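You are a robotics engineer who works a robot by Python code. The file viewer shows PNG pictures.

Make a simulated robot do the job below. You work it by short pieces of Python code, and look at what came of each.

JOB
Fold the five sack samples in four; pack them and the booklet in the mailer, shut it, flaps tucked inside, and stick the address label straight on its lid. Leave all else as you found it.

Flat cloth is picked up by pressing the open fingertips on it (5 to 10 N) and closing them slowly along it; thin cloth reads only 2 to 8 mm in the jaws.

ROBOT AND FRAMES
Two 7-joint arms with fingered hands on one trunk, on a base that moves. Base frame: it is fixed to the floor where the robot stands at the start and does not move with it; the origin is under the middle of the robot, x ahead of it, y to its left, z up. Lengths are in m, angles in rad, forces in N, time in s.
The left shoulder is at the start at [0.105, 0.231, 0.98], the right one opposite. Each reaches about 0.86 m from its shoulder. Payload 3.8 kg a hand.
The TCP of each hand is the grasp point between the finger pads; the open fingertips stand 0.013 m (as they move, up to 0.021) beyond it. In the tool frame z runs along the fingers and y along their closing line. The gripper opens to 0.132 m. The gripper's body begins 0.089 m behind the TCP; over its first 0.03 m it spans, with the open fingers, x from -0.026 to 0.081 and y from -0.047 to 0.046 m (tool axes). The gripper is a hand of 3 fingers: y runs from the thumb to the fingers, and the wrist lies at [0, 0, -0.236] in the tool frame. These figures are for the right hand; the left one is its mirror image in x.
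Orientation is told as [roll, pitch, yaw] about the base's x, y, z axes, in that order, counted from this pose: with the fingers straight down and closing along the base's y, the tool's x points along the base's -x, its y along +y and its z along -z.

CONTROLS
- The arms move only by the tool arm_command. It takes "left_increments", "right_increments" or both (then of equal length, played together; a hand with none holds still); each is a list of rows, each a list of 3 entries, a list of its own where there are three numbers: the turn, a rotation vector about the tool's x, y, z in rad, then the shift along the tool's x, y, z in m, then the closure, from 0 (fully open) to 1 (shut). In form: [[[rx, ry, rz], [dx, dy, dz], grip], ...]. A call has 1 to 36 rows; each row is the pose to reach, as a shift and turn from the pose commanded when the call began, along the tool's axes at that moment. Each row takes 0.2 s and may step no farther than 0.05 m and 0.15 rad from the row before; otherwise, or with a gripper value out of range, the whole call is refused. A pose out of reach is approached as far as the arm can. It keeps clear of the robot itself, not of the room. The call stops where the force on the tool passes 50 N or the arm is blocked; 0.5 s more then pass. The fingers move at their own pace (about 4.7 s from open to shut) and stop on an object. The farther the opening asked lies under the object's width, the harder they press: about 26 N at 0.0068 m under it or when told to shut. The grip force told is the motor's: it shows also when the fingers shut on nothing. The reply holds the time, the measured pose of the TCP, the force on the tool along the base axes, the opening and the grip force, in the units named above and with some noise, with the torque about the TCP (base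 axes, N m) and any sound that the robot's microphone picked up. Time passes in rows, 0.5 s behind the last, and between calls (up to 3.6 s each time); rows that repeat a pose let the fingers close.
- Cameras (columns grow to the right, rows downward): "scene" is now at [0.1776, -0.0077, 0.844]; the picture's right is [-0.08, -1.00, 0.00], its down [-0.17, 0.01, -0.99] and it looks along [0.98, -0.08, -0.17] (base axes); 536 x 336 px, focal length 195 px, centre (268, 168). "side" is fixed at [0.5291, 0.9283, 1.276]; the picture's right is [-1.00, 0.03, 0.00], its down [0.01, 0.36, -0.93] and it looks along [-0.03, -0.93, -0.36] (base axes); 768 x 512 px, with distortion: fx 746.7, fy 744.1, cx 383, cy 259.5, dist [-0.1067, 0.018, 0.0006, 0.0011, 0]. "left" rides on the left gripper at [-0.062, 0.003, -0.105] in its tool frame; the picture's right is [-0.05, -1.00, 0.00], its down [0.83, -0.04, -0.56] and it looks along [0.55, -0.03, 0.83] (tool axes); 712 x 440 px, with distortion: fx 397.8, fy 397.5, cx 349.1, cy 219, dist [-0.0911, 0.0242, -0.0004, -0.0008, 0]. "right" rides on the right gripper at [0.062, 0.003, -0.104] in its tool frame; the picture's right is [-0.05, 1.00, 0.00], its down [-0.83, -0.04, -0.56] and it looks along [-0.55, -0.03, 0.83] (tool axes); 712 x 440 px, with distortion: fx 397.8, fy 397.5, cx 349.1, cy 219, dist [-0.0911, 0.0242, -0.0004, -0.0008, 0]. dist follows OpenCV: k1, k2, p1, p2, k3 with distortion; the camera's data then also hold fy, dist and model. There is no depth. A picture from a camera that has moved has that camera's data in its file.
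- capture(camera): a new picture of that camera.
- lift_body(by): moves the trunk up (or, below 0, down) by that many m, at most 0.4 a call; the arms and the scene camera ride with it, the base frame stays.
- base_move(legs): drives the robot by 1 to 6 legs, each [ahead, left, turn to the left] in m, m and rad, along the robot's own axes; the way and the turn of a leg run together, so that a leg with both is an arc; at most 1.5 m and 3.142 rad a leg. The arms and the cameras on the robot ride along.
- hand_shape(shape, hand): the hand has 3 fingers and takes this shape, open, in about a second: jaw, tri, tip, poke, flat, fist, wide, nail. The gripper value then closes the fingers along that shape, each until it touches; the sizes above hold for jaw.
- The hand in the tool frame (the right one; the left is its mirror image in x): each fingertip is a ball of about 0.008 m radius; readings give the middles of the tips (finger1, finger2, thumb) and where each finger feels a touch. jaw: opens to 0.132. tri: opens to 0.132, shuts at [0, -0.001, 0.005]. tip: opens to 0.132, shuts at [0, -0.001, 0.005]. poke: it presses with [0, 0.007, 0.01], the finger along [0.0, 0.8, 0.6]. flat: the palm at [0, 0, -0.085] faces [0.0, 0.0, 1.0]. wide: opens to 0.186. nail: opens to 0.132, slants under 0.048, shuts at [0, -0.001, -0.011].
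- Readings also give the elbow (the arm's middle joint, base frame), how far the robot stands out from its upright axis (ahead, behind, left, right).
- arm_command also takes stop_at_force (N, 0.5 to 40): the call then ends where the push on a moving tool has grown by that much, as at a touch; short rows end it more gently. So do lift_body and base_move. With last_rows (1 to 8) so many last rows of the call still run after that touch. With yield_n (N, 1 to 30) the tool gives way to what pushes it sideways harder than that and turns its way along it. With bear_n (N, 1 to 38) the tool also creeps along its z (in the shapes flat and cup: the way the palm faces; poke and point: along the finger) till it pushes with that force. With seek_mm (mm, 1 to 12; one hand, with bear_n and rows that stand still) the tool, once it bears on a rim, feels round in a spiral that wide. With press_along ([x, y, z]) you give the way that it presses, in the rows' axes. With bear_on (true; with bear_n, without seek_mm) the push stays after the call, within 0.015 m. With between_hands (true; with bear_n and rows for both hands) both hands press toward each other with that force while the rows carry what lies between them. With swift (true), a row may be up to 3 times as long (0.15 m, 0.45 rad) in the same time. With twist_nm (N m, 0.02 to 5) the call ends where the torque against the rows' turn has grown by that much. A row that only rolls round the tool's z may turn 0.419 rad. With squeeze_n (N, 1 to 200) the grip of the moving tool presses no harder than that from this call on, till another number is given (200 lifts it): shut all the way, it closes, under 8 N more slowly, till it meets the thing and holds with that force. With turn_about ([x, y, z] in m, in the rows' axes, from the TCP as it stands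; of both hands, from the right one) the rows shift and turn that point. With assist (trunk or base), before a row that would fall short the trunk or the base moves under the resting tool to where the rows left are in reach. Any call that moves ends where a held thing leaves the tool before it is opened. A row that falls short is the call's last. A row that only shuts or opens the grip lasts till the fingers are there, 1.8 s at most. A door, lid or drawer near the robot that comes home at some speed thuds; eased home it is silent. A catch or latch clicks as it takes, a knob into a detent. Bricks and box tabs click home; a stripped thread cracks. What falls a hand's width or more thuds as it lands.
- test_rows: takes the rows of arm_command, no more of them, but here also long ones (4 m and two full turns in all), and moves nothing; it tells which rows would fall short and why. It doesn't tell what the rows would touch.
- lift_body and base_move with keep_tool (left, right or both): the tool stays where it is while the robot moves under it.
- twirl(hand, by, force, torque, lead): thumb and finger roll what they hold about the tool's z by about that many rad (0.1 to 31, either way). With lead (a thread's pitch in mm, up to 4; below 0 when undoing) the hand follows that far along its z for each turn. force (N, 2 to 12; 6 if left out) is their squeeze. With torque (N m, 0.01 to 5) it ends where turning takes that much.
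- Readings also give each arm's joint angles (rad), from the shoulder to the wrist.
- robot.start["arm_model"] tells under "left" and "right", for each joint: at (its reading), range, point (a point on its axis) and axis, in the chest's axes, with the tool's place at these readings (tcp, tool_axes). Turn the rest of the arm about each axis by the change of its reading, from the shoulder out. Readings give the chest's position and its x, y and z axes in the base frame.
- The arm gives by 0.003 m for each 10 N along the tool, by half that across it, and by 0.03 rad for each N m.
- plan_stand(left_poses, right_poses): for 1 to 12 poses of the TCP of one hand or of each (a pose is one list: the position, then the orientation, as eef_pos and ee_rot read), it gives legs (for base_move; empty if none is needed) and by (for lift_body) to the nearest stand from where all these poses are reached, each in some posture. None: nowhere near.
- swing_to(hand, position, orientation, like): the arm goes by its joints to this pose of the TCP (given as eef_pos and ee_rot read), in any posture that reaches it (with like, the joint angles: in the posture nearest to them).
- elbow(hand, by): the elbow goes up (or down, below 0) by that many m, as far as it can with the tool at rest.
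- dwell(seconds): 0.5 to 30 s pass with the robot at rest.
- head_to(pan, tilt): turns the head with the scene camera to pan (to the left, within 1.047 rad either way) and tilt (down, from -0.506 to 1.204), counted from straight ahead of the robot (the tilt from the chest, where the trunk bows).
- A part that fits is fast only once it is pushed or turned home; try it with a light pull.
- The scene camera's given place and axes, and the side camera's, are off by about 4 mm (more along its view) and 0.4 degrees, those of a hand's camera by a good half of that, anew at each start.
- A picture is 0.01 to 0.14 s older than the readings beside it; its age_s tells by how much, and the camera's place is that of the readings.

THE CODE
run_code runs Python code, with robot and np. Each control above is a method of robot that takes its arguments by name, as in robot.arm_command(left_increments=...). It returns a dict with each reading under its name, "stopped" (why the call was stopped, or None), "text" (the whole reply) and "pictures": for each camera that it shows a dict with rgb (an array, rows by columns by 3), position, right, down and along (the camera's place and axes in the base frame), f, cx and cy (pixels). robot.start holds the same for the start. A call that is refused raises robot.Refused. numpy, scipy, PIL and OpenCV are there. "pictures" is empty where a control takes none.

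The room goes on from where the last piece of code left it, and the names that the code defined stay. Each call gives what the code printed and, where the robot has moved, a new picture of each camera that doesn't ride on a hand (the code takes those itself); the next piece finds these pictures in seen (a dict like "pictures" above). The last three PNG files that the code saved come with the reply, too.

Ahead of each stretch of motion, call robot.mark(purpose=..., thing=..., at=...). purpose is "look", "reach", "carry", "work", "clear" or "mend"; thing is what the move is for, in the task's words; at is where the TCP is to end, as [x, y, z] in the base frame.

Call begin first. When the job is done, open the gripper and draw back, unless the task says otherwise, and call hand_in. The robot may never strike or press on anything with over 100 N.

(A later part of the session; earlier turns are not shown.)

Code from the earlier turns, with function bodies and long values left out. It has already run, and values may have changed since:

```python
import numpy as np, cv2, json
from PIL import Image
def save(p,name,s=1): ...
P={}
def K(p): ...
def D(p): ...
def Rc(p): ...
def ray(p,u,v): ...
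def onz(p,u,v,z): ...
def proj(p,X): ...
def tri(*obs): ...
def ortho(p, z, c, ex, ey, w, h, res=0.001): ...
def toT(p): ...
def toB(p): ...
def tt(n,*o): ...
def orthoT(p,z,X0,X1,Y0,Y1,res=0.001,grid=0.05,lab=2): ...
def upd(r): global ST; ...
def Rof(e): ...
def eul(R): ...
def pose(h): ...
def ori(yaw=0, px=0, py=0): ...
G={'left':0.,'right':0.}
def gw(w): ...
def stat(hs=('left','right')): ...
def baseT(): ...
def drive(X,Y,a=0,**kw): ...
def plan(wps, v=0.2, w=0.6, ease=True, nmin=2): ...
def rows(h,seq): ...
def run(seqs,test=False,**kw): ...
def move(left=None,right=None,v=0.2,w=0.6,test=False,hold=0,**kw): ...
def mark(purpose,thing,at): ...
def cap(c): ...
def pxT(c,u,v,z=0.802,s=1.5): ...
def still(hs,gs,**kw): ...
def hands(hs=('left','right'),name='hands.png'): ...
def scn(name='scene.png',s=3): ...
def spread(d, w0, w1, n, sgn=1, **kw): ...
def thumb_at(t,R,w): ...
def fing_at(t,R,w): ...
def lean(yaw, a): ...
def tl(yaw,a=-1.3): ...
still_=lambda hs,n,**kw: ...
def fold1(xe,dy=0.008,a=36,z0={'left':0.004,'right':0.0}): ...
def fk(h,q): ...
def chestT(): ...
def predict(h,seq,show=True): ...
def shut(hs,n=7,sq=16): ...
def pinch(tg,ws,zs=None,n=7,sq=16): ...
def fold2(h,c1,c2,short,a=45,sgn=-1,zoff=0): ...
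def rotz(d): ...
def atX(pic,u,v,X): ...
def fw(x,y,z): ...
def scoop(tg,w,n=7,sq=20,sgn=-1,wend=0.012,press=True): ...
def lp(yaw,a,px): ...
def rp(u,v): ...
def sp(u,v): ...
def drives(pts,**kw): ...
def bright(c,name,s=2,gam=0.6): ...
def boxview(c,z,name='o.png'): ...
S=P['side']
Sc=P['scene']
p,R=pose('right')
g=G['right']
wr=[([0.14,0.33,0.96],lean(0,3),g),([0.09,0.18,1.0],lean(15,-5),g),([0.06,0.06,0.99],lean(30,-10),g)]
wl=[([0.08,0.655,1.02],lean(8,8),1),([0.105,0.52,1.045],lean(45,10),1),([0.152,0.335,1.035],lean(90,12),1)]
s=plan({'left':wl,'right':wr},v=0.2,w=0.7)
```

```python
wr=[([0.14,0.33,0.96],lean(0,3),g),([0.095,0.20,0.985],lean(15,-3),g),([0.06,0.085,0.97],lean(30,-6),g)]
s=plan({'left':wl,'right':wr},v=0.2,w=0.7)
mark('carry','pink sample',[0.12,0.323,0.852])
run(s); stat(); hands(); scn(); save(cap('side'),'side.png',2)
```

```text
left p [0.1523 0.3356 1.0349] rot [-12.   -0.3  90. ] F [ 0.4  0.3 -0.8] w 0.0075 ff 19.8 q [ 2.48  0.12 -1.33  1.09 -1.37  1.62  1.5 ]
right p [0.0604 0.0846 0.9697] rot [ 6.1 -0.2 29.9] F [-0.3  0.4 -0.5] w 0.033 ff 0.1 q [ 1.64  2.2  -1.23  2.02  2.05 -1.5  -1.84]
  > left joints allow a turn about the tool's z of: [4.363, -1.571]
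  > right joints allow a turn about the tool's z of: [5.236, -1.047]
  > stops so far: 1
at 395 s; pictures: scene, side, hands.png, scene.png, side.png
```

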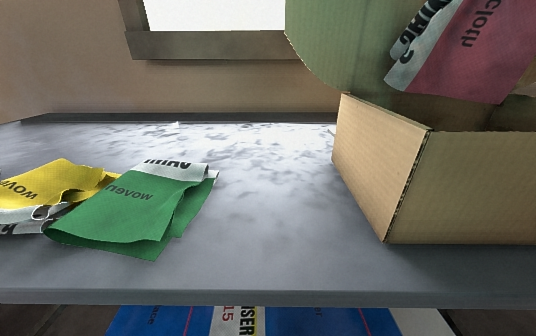

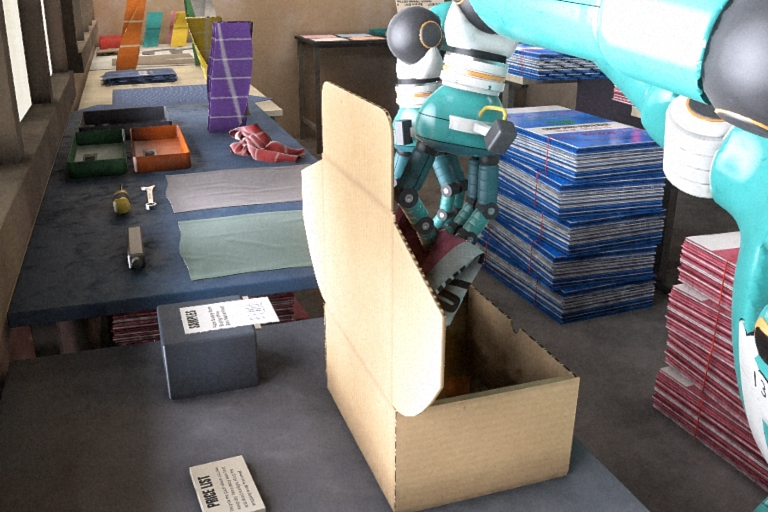

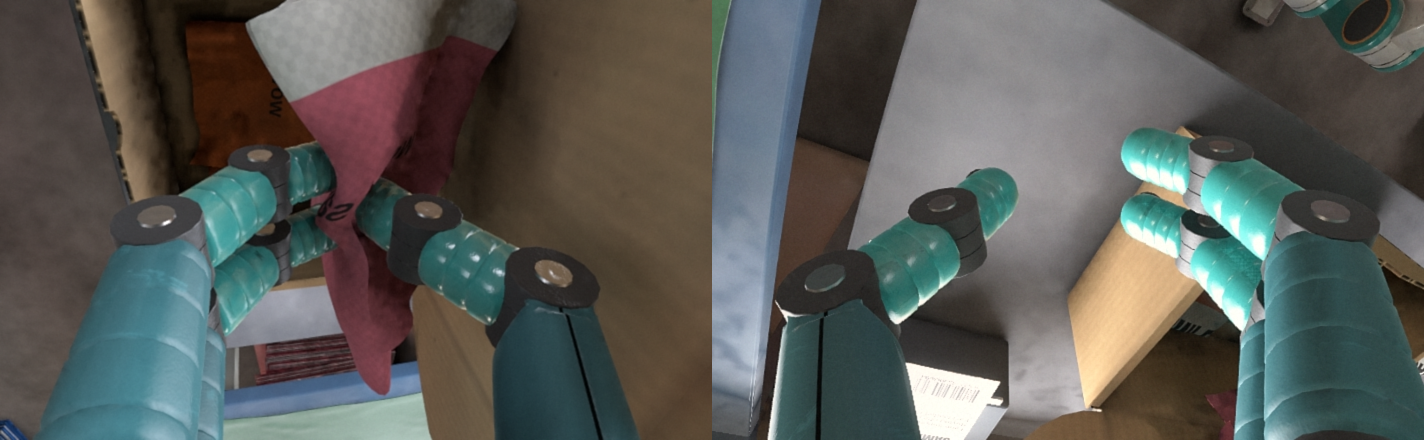

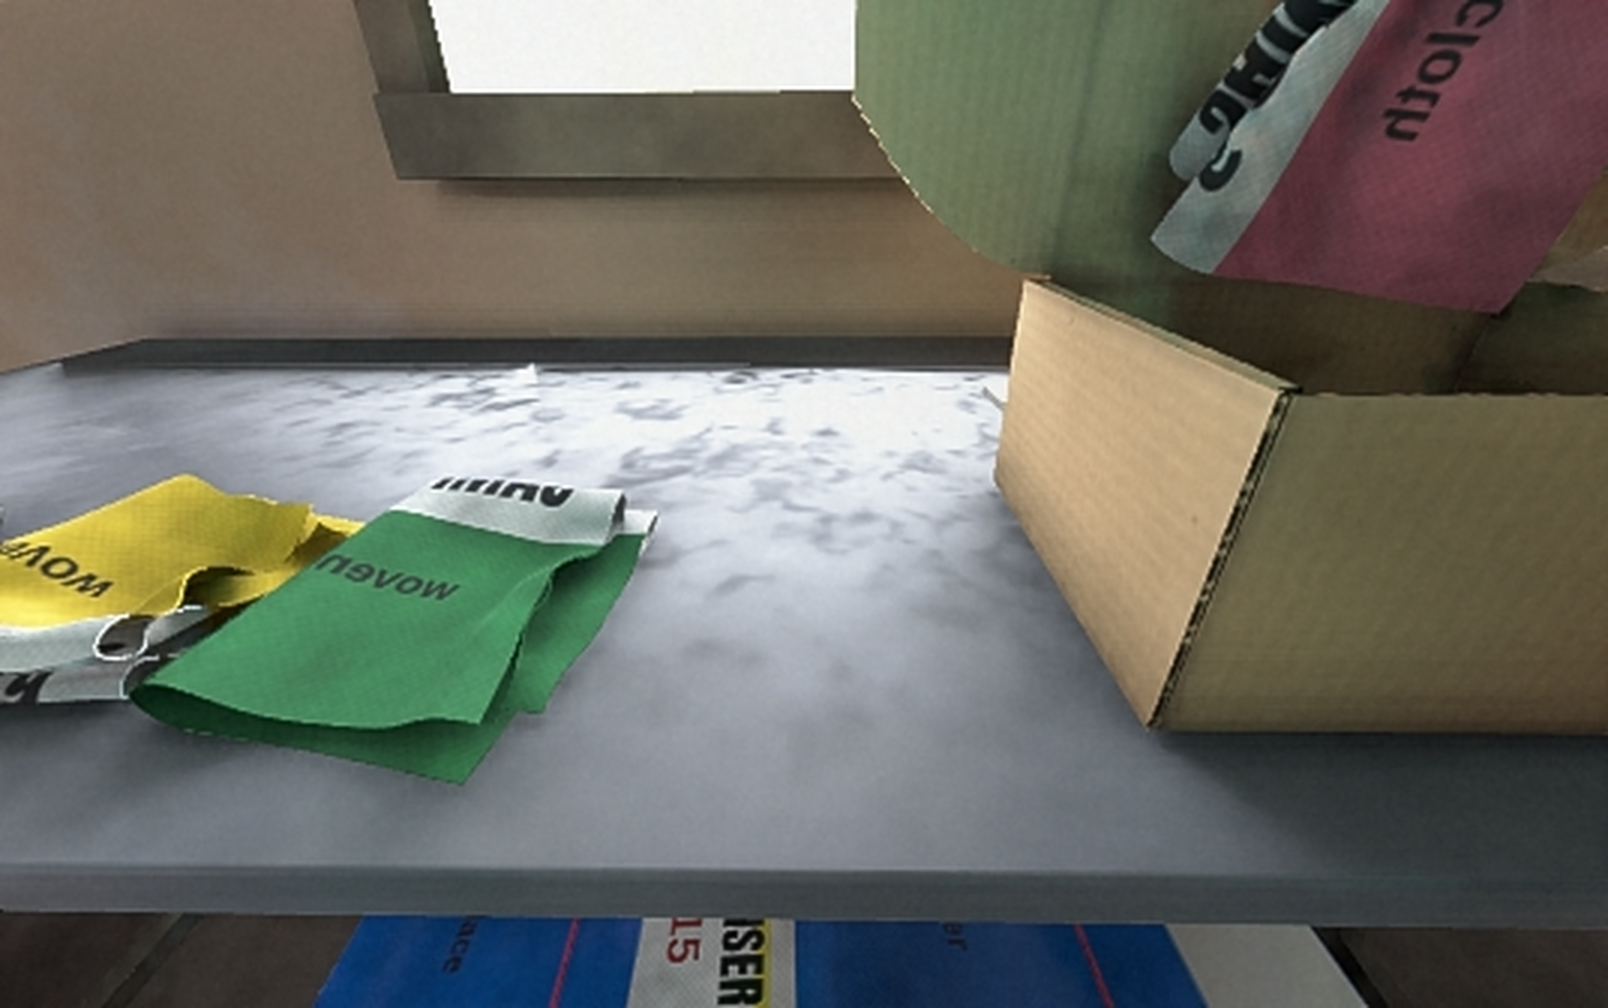

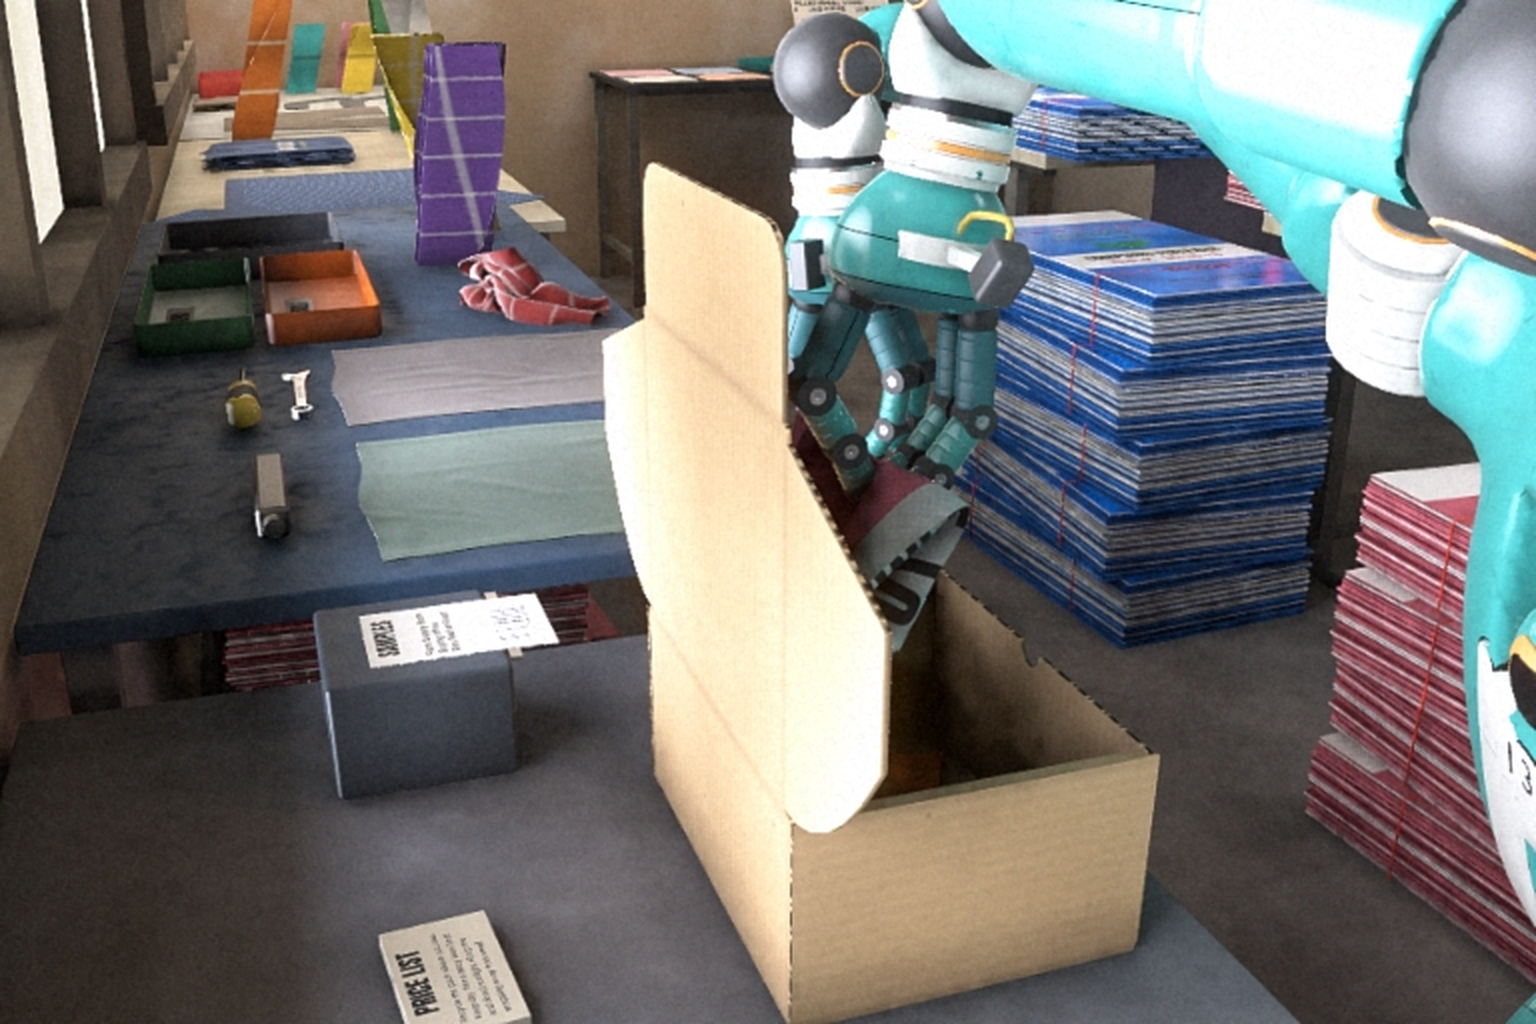

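```python
Sc=P['scene']; P_lab1=P['right']
for X in (0.18,0.2,0.22): print(atX(Sc,1152/3,238/3,X),atX(Sc,1500/3,312/3,X),atX(Sc,1172/3,165/3,X))
tt('spine crease corner',(P['left'],247,26),(P['side'],968/2,505/2))
tt('top half corner',(P['left'],514,12),(Sc,1172/3,165/3))
print(toT(onz(P['left'],386,393,1.045)),toT(onz(P['left'],386,393,1.03)))
```

```text
[0.18   0.4119 0.9385] [0.18   0.254  0.9094] [0.18   0.4115 0.9646]
[0.2    0.4014 0.9371] [0.2    0.2317 0.9058] [0.2    0.4009 0.9651]
[0.22   0.3909 0.9357] [0.22   0.2094 0.9022] [0.22   0.3904 0.9657]
spine crease corner [0.1266 0.3832 1.0313] [0.0013, 0.0013]
top half corner [0.2372 0.3832 0.9665] [0.0017, 0.0017]
[0.1712 0.2434 1.045 ] [0.1784 0.2182 1.03  ]
at 395 s; pictures: none, as the robot has not moved
```

```python
Y=0.336
wl=[([0.148,Y,0.98],lean(90,10),1),([0.146,Y,0.93],lean(90,10),1),([0.133,Y,0.885],lean(90,8),1),([0.121,Y,0.855],lean(90,5),1)]
s=plan({'left':wl},v=[0.12,0.1,0.08,0.06]); _=predict('left',s['left'])
mark('carry','pink sample',wl[-1][0])
run(s); stat(['left']); bright('left','r.png'); boxview('left',0.835)
```

```text
[ 2.46  0.12 -1.34  1.11 -1.38  1.6   1.51] elb [0.061 0.63  1.231] wr [0.104 0.335 1.254] 0.0
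[ 2.36  0.11 -1.4   1.19 -1.42  1.51  1.57] elb [0.074 0.633 1.198] wr [0.106 0.336 1.191] 0.0
[ 2.28  0.08 -1.45  1.23 -1.47  1.45  1.61] elb [0.08  0.633 1.172] wr [0.104 0.336 1.141] 0.0
[ 2.22  0.06 -1.48  1.24 -1.48  1.4   1.63] elb [0.083 0.631 1.15 ] wr [0.1   0.336 1.104] 0.0
[ 2.19  0.05 -1.49  1.24 -1.48  1.39  1.63] elb [0.084 0.631 1.14 ] wr [0.1   0.336 1.091] 0.0
left p [0.1209 0.3344 0.8548] rot [-5.2  0.4 90.1] F [ 0.4  0.2 -0.6] w 0.0072 ff 19.6 q [ 2.19  0.05 -1.49  1.24 -1.49  1.39  1.64]
  > left joints allow a turn about the tool's z of: [4.538, -1.396]
  > stops so far: 1
at 398 s; pictures: scene, side, r.png, o.png
```

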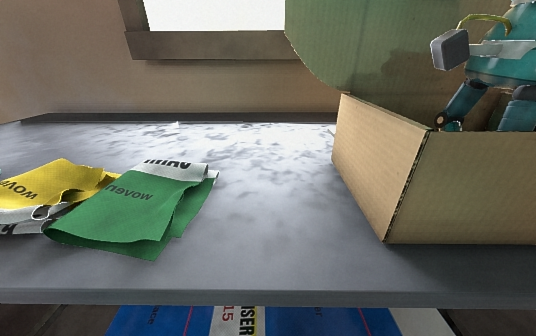

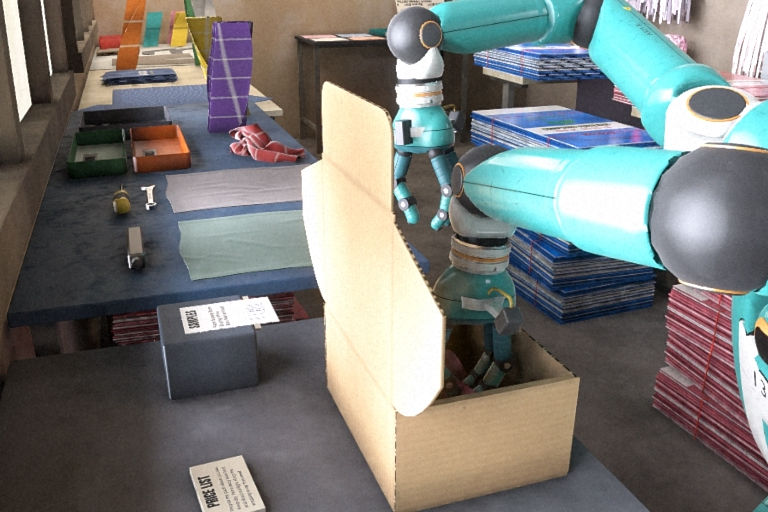

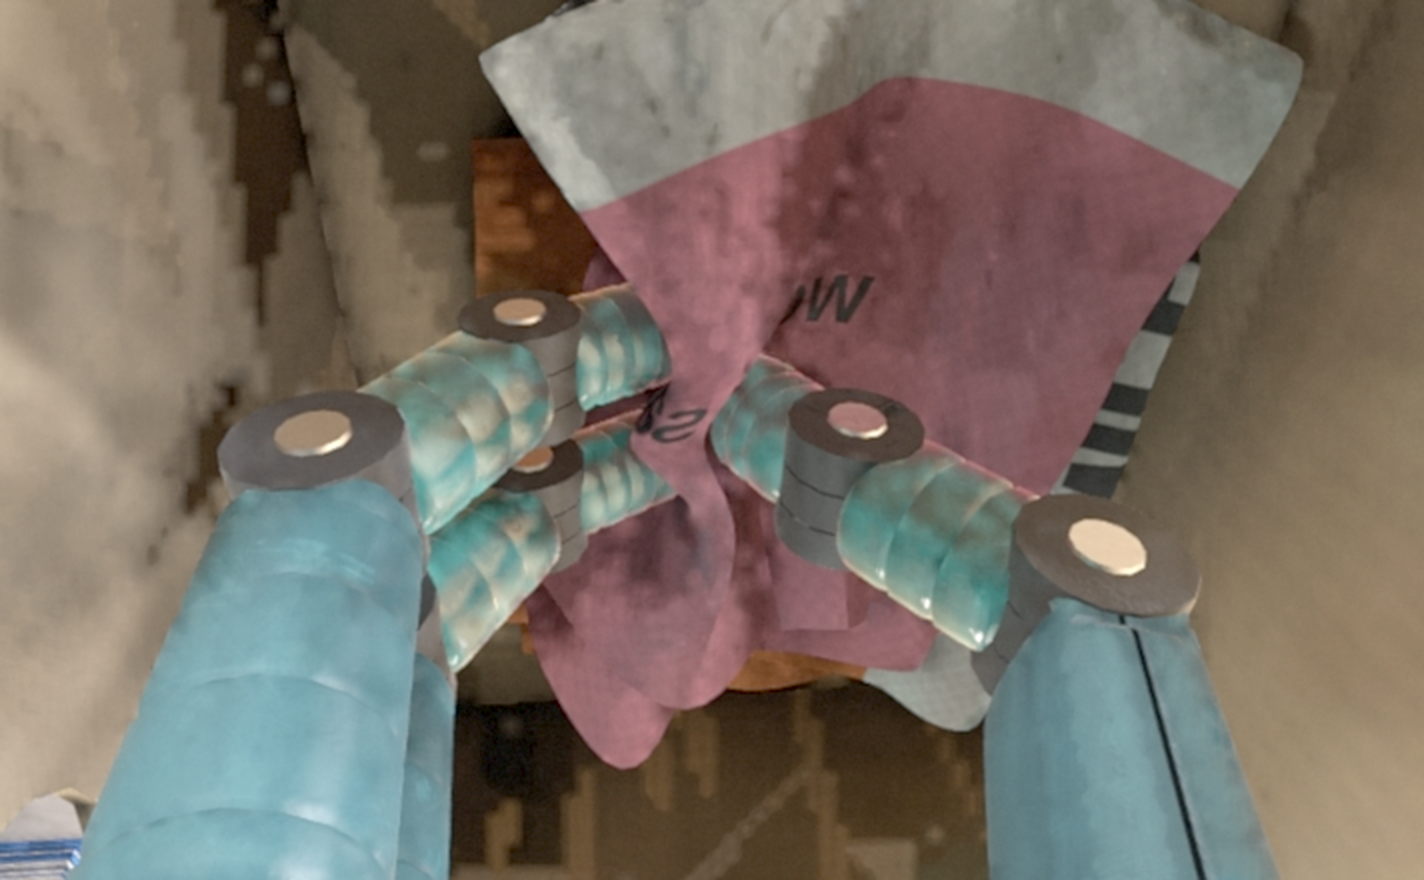

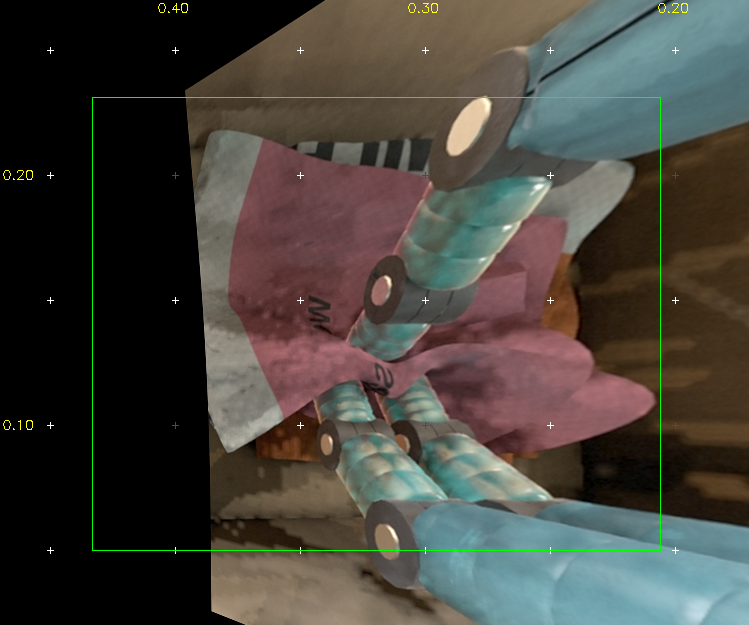

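```python
p,R=pose('left'); g=gw(0.028)
mark('clear','pink sample',[0.13,0.345,0.96])
run({'left':[(p+[0.001,0,-0.002],lean(90,4),1),(p+[0.001,0,-0.002],lean(90,4),g)]})
move(left=[(p+[0,0,0.02],lean(90,3),g),(p+[-0.004,0,0.05],lean(90,3),g),([0.13,0.345,0.96],lean(90,3),gw(0.04))],v=0.1); stat(['left']); bright('left','r.png'); boxview('left',0.84)
```

```text
left p [0.1302 0.3449 0.9597] rot [-3.2 -0.1 90. ] F [ 0.3  0.  -0.6] w 0.0393 ff 0.0 q [ 2.32  0.13 -1.36  1.19 -1.35  1.56  1.54]
  > left joints allow a turn about the tool's z of: [4.538, -1.92]
  > stops so far: 1
at 401 s; pictures: scene, side, r.png, o.png
```

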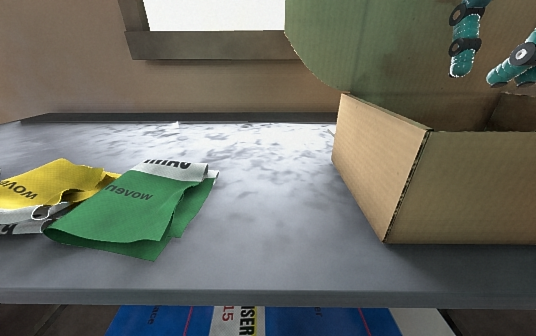

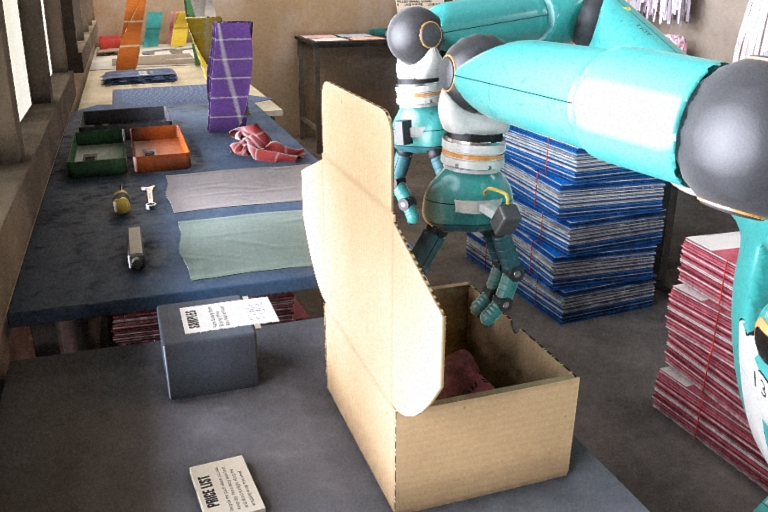

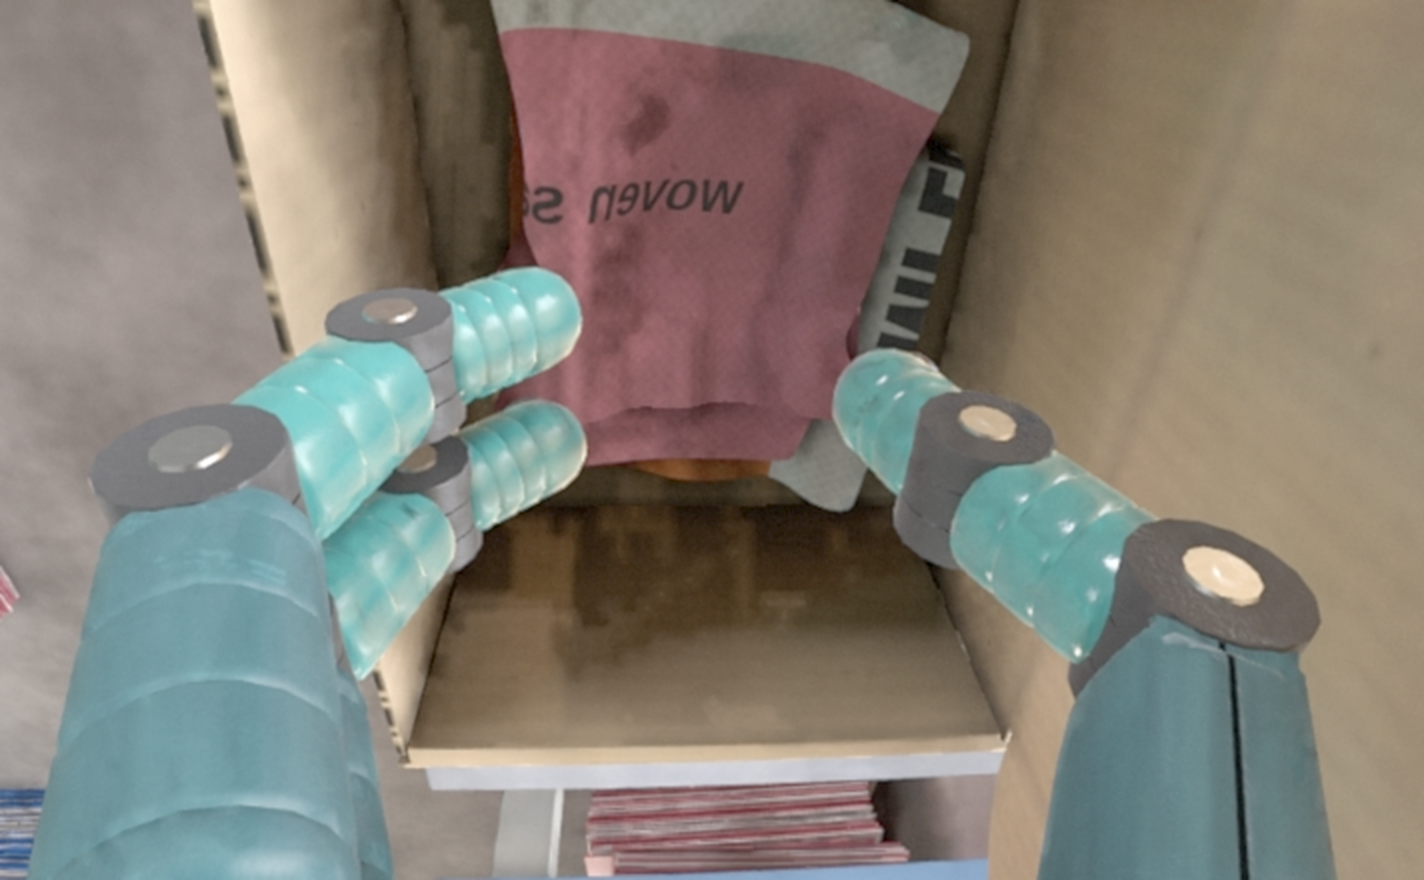

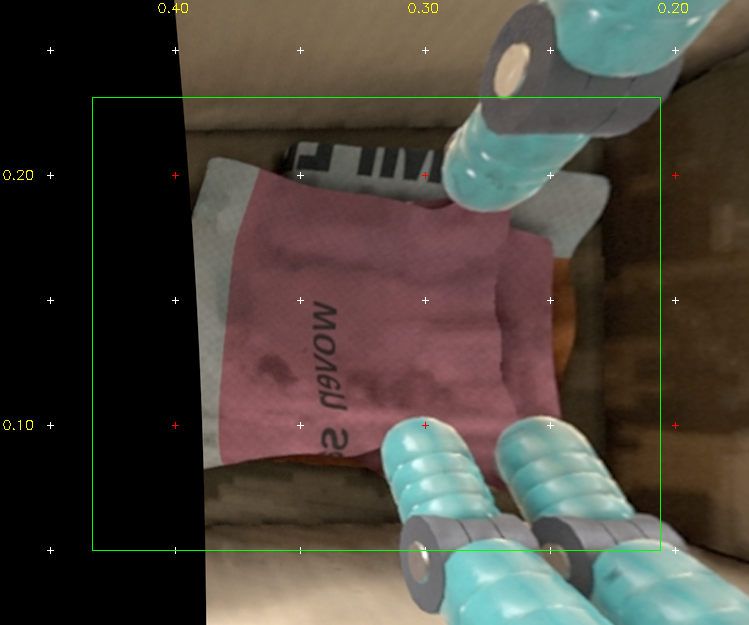

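```python
stat(); cap('scene')
a1=pxT('scene',132,692,0.813,3); a2=pxT('scene',400,505,0.815,3); print(a1,a2,pxT('scene',463,783,0.804,3),pxT('scene',655,512,0.81,3))
g=gw(0.04); d_=(a2-a1)[:2]; yaw=np.degrees(np.arctan2(d_[1],d_[0])); print(yaw)
Rl=tl(yaw,-0.4); ys=a1[1]+d_[1]/d_[0]*(0.108-a1[0])+0.003
pl=fing_at([0.108,ys+0.0095,0.816],Rl,0.04); print(pl)
wl=[([0.118,0.48,0.965],lean(65,2),g),([0.105,0.66,0.93],lean(20,0),g),([pl[0],pl[1],0.862],Rl,g)]
s=plan({'left':wl},v=0.22,w=0.7); _=predict('left',s['left'])
mark('reach','green sample',pl)
run(s); stat(['left']); hands(['left']); scn()
a_=orthoT(P['left'],0.815,-0.02,0.23,0.60,0.85,res=0.0004); Image.fromarray(a_).save('o.png')
```

```text
left p [0.1302 0.3449 0.9597] rot [-3.2 -0.1 90. ] F [ 0.3  0.  -0.6] w 0.0393 ff 0.0 q [ 2.32  0.13 -1.36  1.19 -1.35  1.56  1.54]
right p [0.0603 0.0843 0.9695] rot [ 6.1 -0.1 29.9] F [-0.2 -0.2 -0.3] w 0.033 ff 0.1 q [ 1.64  2.2  -1.23  2.02  2.04 -1.5  -1.85]
  > left joints allow a turn about the tool's z of: [4.538, -1.92]
  > stops so far: 1
[0.0479 0.7718 0.813 ] [0.1711 0.7605 0.815 ] [0.0232 0.6529 0.804 ] [0.1746 0.632  0.81  ]
-5.231873147810824
[0.1054 0.7509 0.8208]
[ 2.3   0.21 -1.35  1.31 -1.35  1.55  1.52] elb [0.091 0.667 1.195] wr [0.116 0.369 1.198] 0.0
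[ 2.19  0.6  -1.3   1.8  -1.35  1.56  1.19] elb [0.113 0.795 1.194] wr [0.11  0.496 1.201] 0.0
[ 2.07  0.88 -1.25  2.07 -1.35  1.57  0.74] elb [0.098 0.892 1.177] wr [0.105 0.593 1.187] 0.0
[ 1.91  1.15 -1.22  2.23 -1.4   1.56  0.19] elb [0.058 0.975 1.156] wr [0.105 0.68  1.157] 0.0
[ 1.72  1.35 -1.27  2.3  -1.55  1.46 -0.32] elb [0.01  1.031 1.133] wr [0.105 0.749 1.098] 0.0
[ 1.72  1.35 -1.27  2.3  -1.55  1.46 -0.32] elb [0.01  1.031 1.133] wr [0.105 0.749 1.098] 0.0
left p [0.1059 0.7514 0.8613] rot [ 0.3  0.2 -5.4] F [ 0.3 -0.1 -0.6] w 0.0393 ff 0.0 q [ 1.73  1.35 -1.27  2.3  -1.54  1.45 -0.33]
  > left joints allow a turn about the tool's z of: [2.618, -3.316]
  > stops so far: 1
at 404 s; pictures: scene, side, hands.png, scene.png, o.png
```

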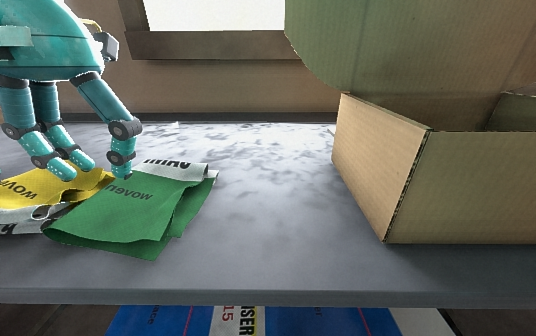

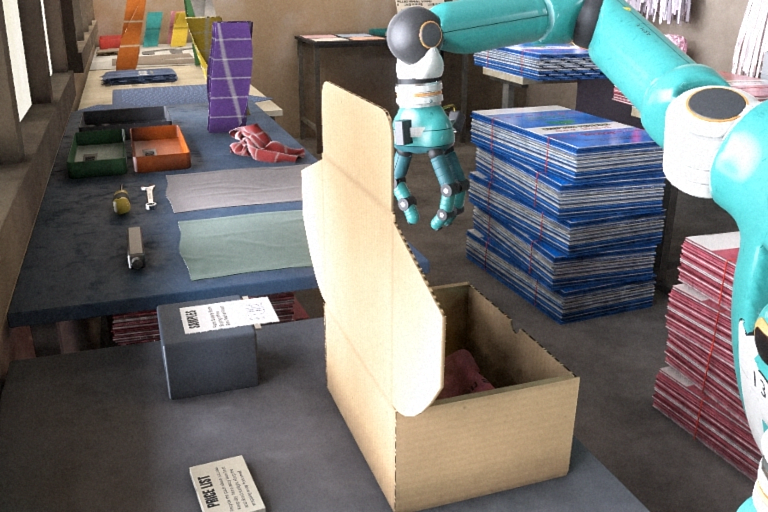

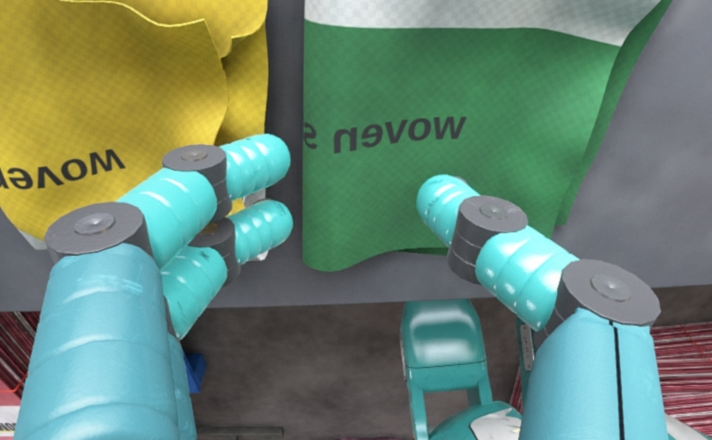

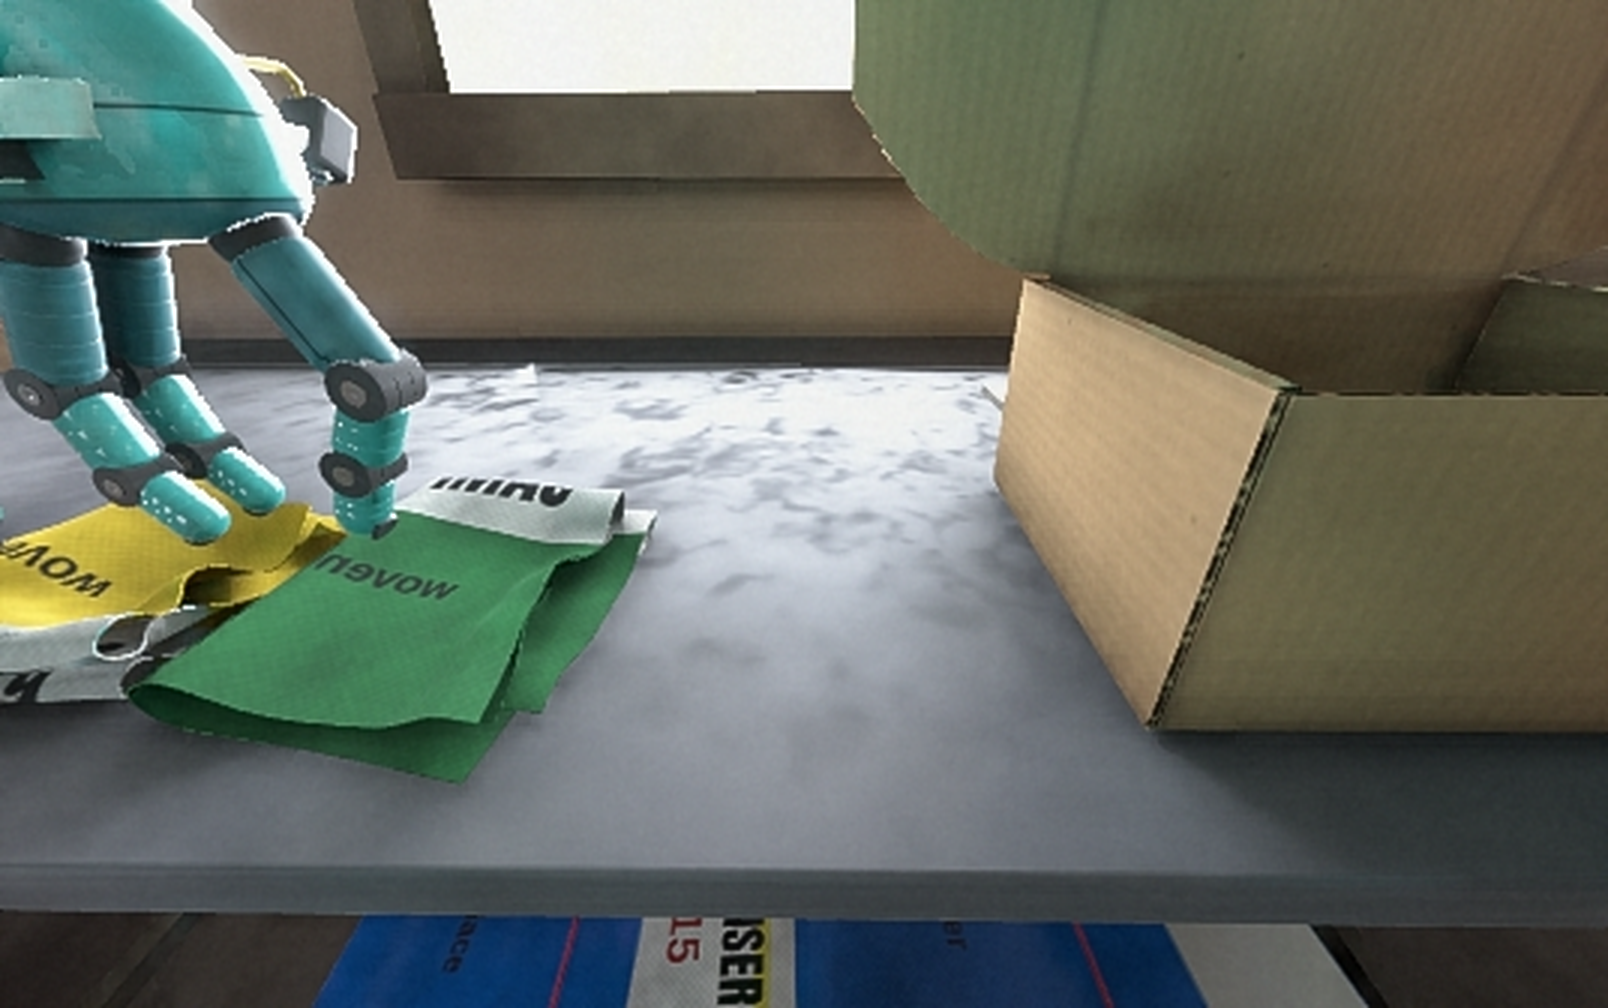

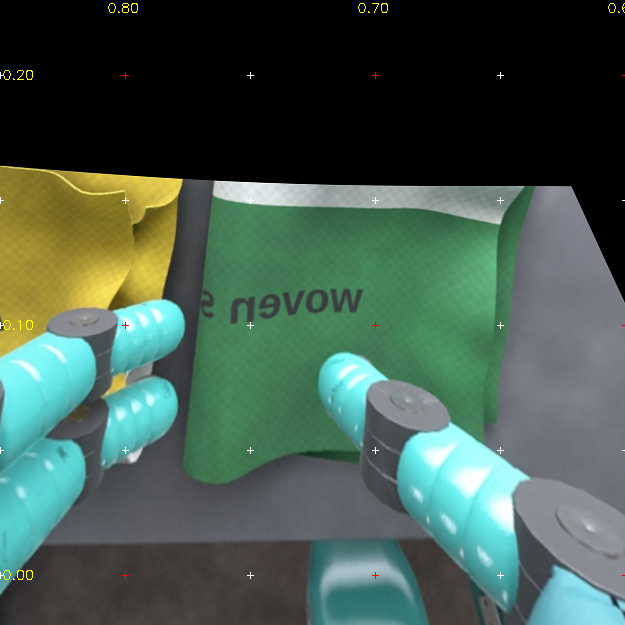

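```python
Rl=tl(-6,-0.4); pl=fing_at([0.109,0.7765,0.816],Rl,0.04); print(pl)
mark('reach','green sample',pl)
move(left=[([pl[0],pl[1],0.84],Rl,gw(0.04))],v=0.08)
r=scoop({'left':(pl[:2],Rl)},0.04); hands(['left']); scn()
```

```text
[0.1061 0.7486 0.8208]
left p [0.106  0.7478 0.8198] rot [-0.2 -0.4 -5.9] F [0.2 0.2 8. ] w 0.0396 ff 0.3 q [ 1.66  1.31 -1.34  2.29 -1.67  1.38 -0.31]
  > left joints allow a turn about the tool's z of: [2.618, -3.316]
  > stops so far: 1
left p [0.1049 0.735  0.8177] rot [ 0.5 -0.4 -5.8] F [0.2 1.9 7.8] w 0.0123 ff 20.1 q [ 1.67  1.26 -1.34  2.28 -1.68  1.4  -0.26]
  > left joints allow a turn about the tool's z of: [2.618, -3.316]
  > stops so far: 1
[[-0.0121, 0.0111, 0.0046], [0.0119, 0.0116, 0.0042], [-0.0001, -0.0064, -0.0002]]
at 410 s; pictures: scene, side, hands.png, scene.png
```

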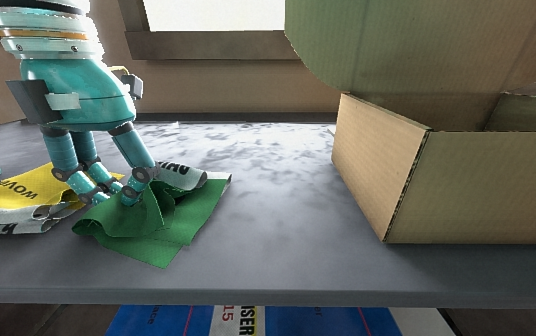

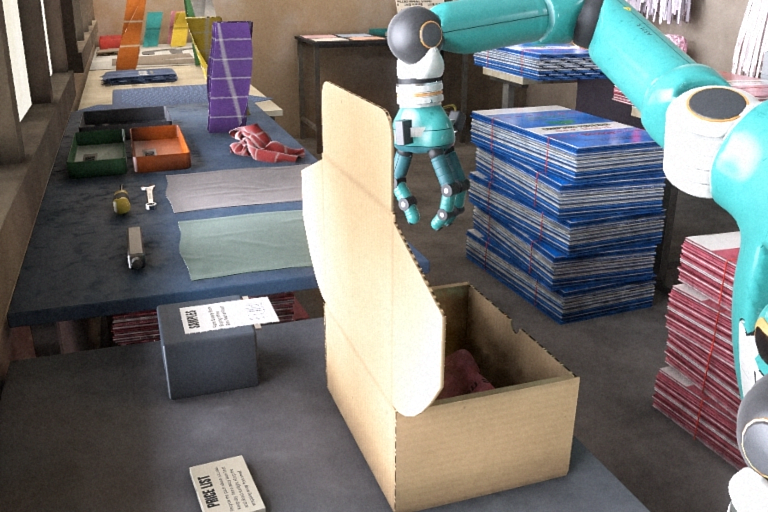

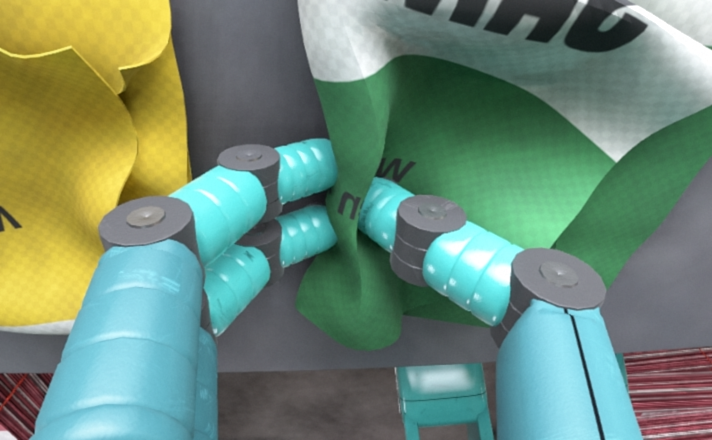

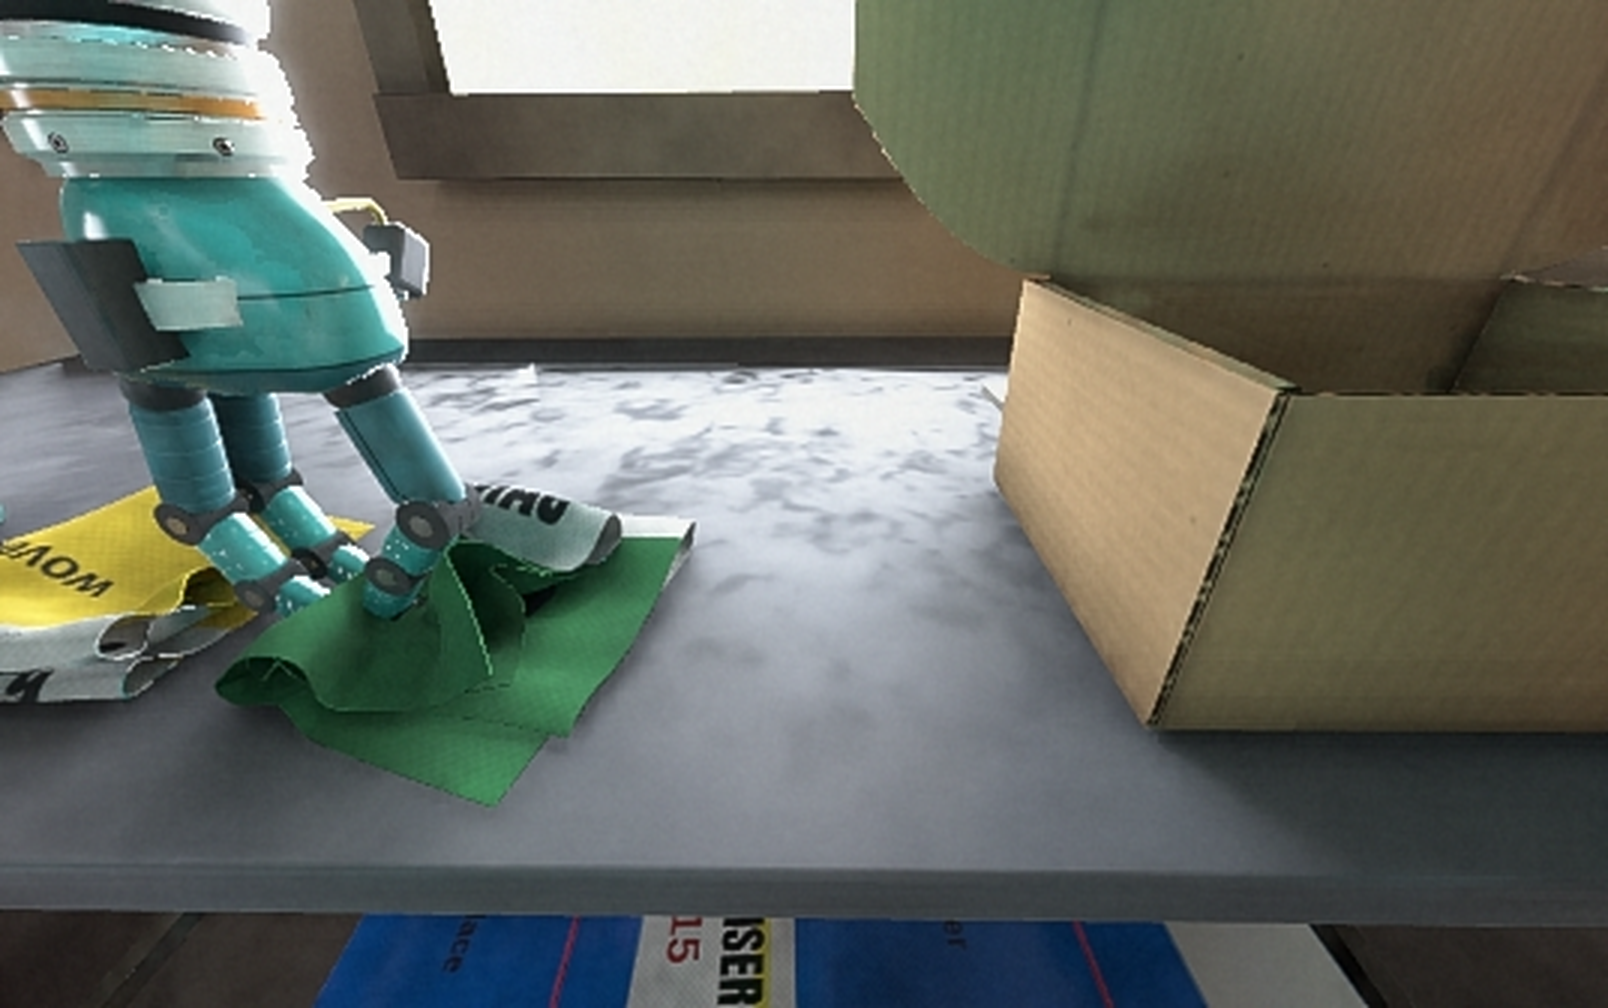

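```python
p,R=pose('left')
def carry(p,R,mid=0.52,yaw0=0):
    return [(p+[0,-0.003,0.025],R,1),(p+[0,-0.03,0.11],R,1),([0.10,min(p[1]-0.1,0.66),1.015],lean(20,8),1),([0.11,0.51,1.045],lean(52,10),1),([0.145,0.335,1.035],lean(90,10),1)]
wl=carry(p,R)
s=plan({'left':wl},v=[0.08,0.14,0.2,0.2,0.2],w=0.7); _=predict('left',s['left'])
mark('carry','green sample',[0.122,0.33,0.87])
run(s); stat(['left']); hands(['left']); scn(); save(cap('side'),'side.png',2)
```

```text
[ 1.68  1.26 -1.33  2.29 -1.66  1.41 -0.26] elb [0.026 1.017 1.112] wr [0.103 0.733 1.061] 0.0001
[ 1.82  1.26 -1.25  2.29 -1.48  1.51 -0.24] elb [0.032 1.007 1.144] wr [0.103 0.717 1.128] 0.0
[ 2.    1.21 -1.14  2.22 -1.26  1.57  0.04] elb [0.044 0.983 1.184] wr [0.098 0.691 1.213] 0.0
[ 2.18  1.03 -1.15  2.12 -1.22  1.55  0.57] elb [0.07  0.925 1.219] wr [0.083 0.63  1.263] 0.0
[ 2.35  0.72 -1.25  1.88 -1.27  1.54  1.08] elb [0.09  0.823 1.251] wr [0.078 0.525 1.278] 0.0
[ 2.47  0.36 -1.35  1.44 -1.28  1.55  1.41] elb [0.077 0.7   1.259] wr [0.091 0.402 1.275] 0.0
[ 2.51  0.13 -1.39  1.08 -1.27  1.58  1.48] elb [0.052 0.629 1.246] wr [0.104 0.335 1.268] 0.0
left p [0.1432 0.3353 1.0312] rot [-9.7 -0.1 89.8] F [ 0.7  0.3 -0.8] w 0.0099 ff 19.9 q [ 2.5   0.12 -1.37  1.09 -1.29  1.59  1.49]
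  > left joints allow a turn about the tool's z of: [4.363, -1.571]
  > stops so far: 1
at 415 s; pictures: scene, side, hands.png, scene.png, side.png
```

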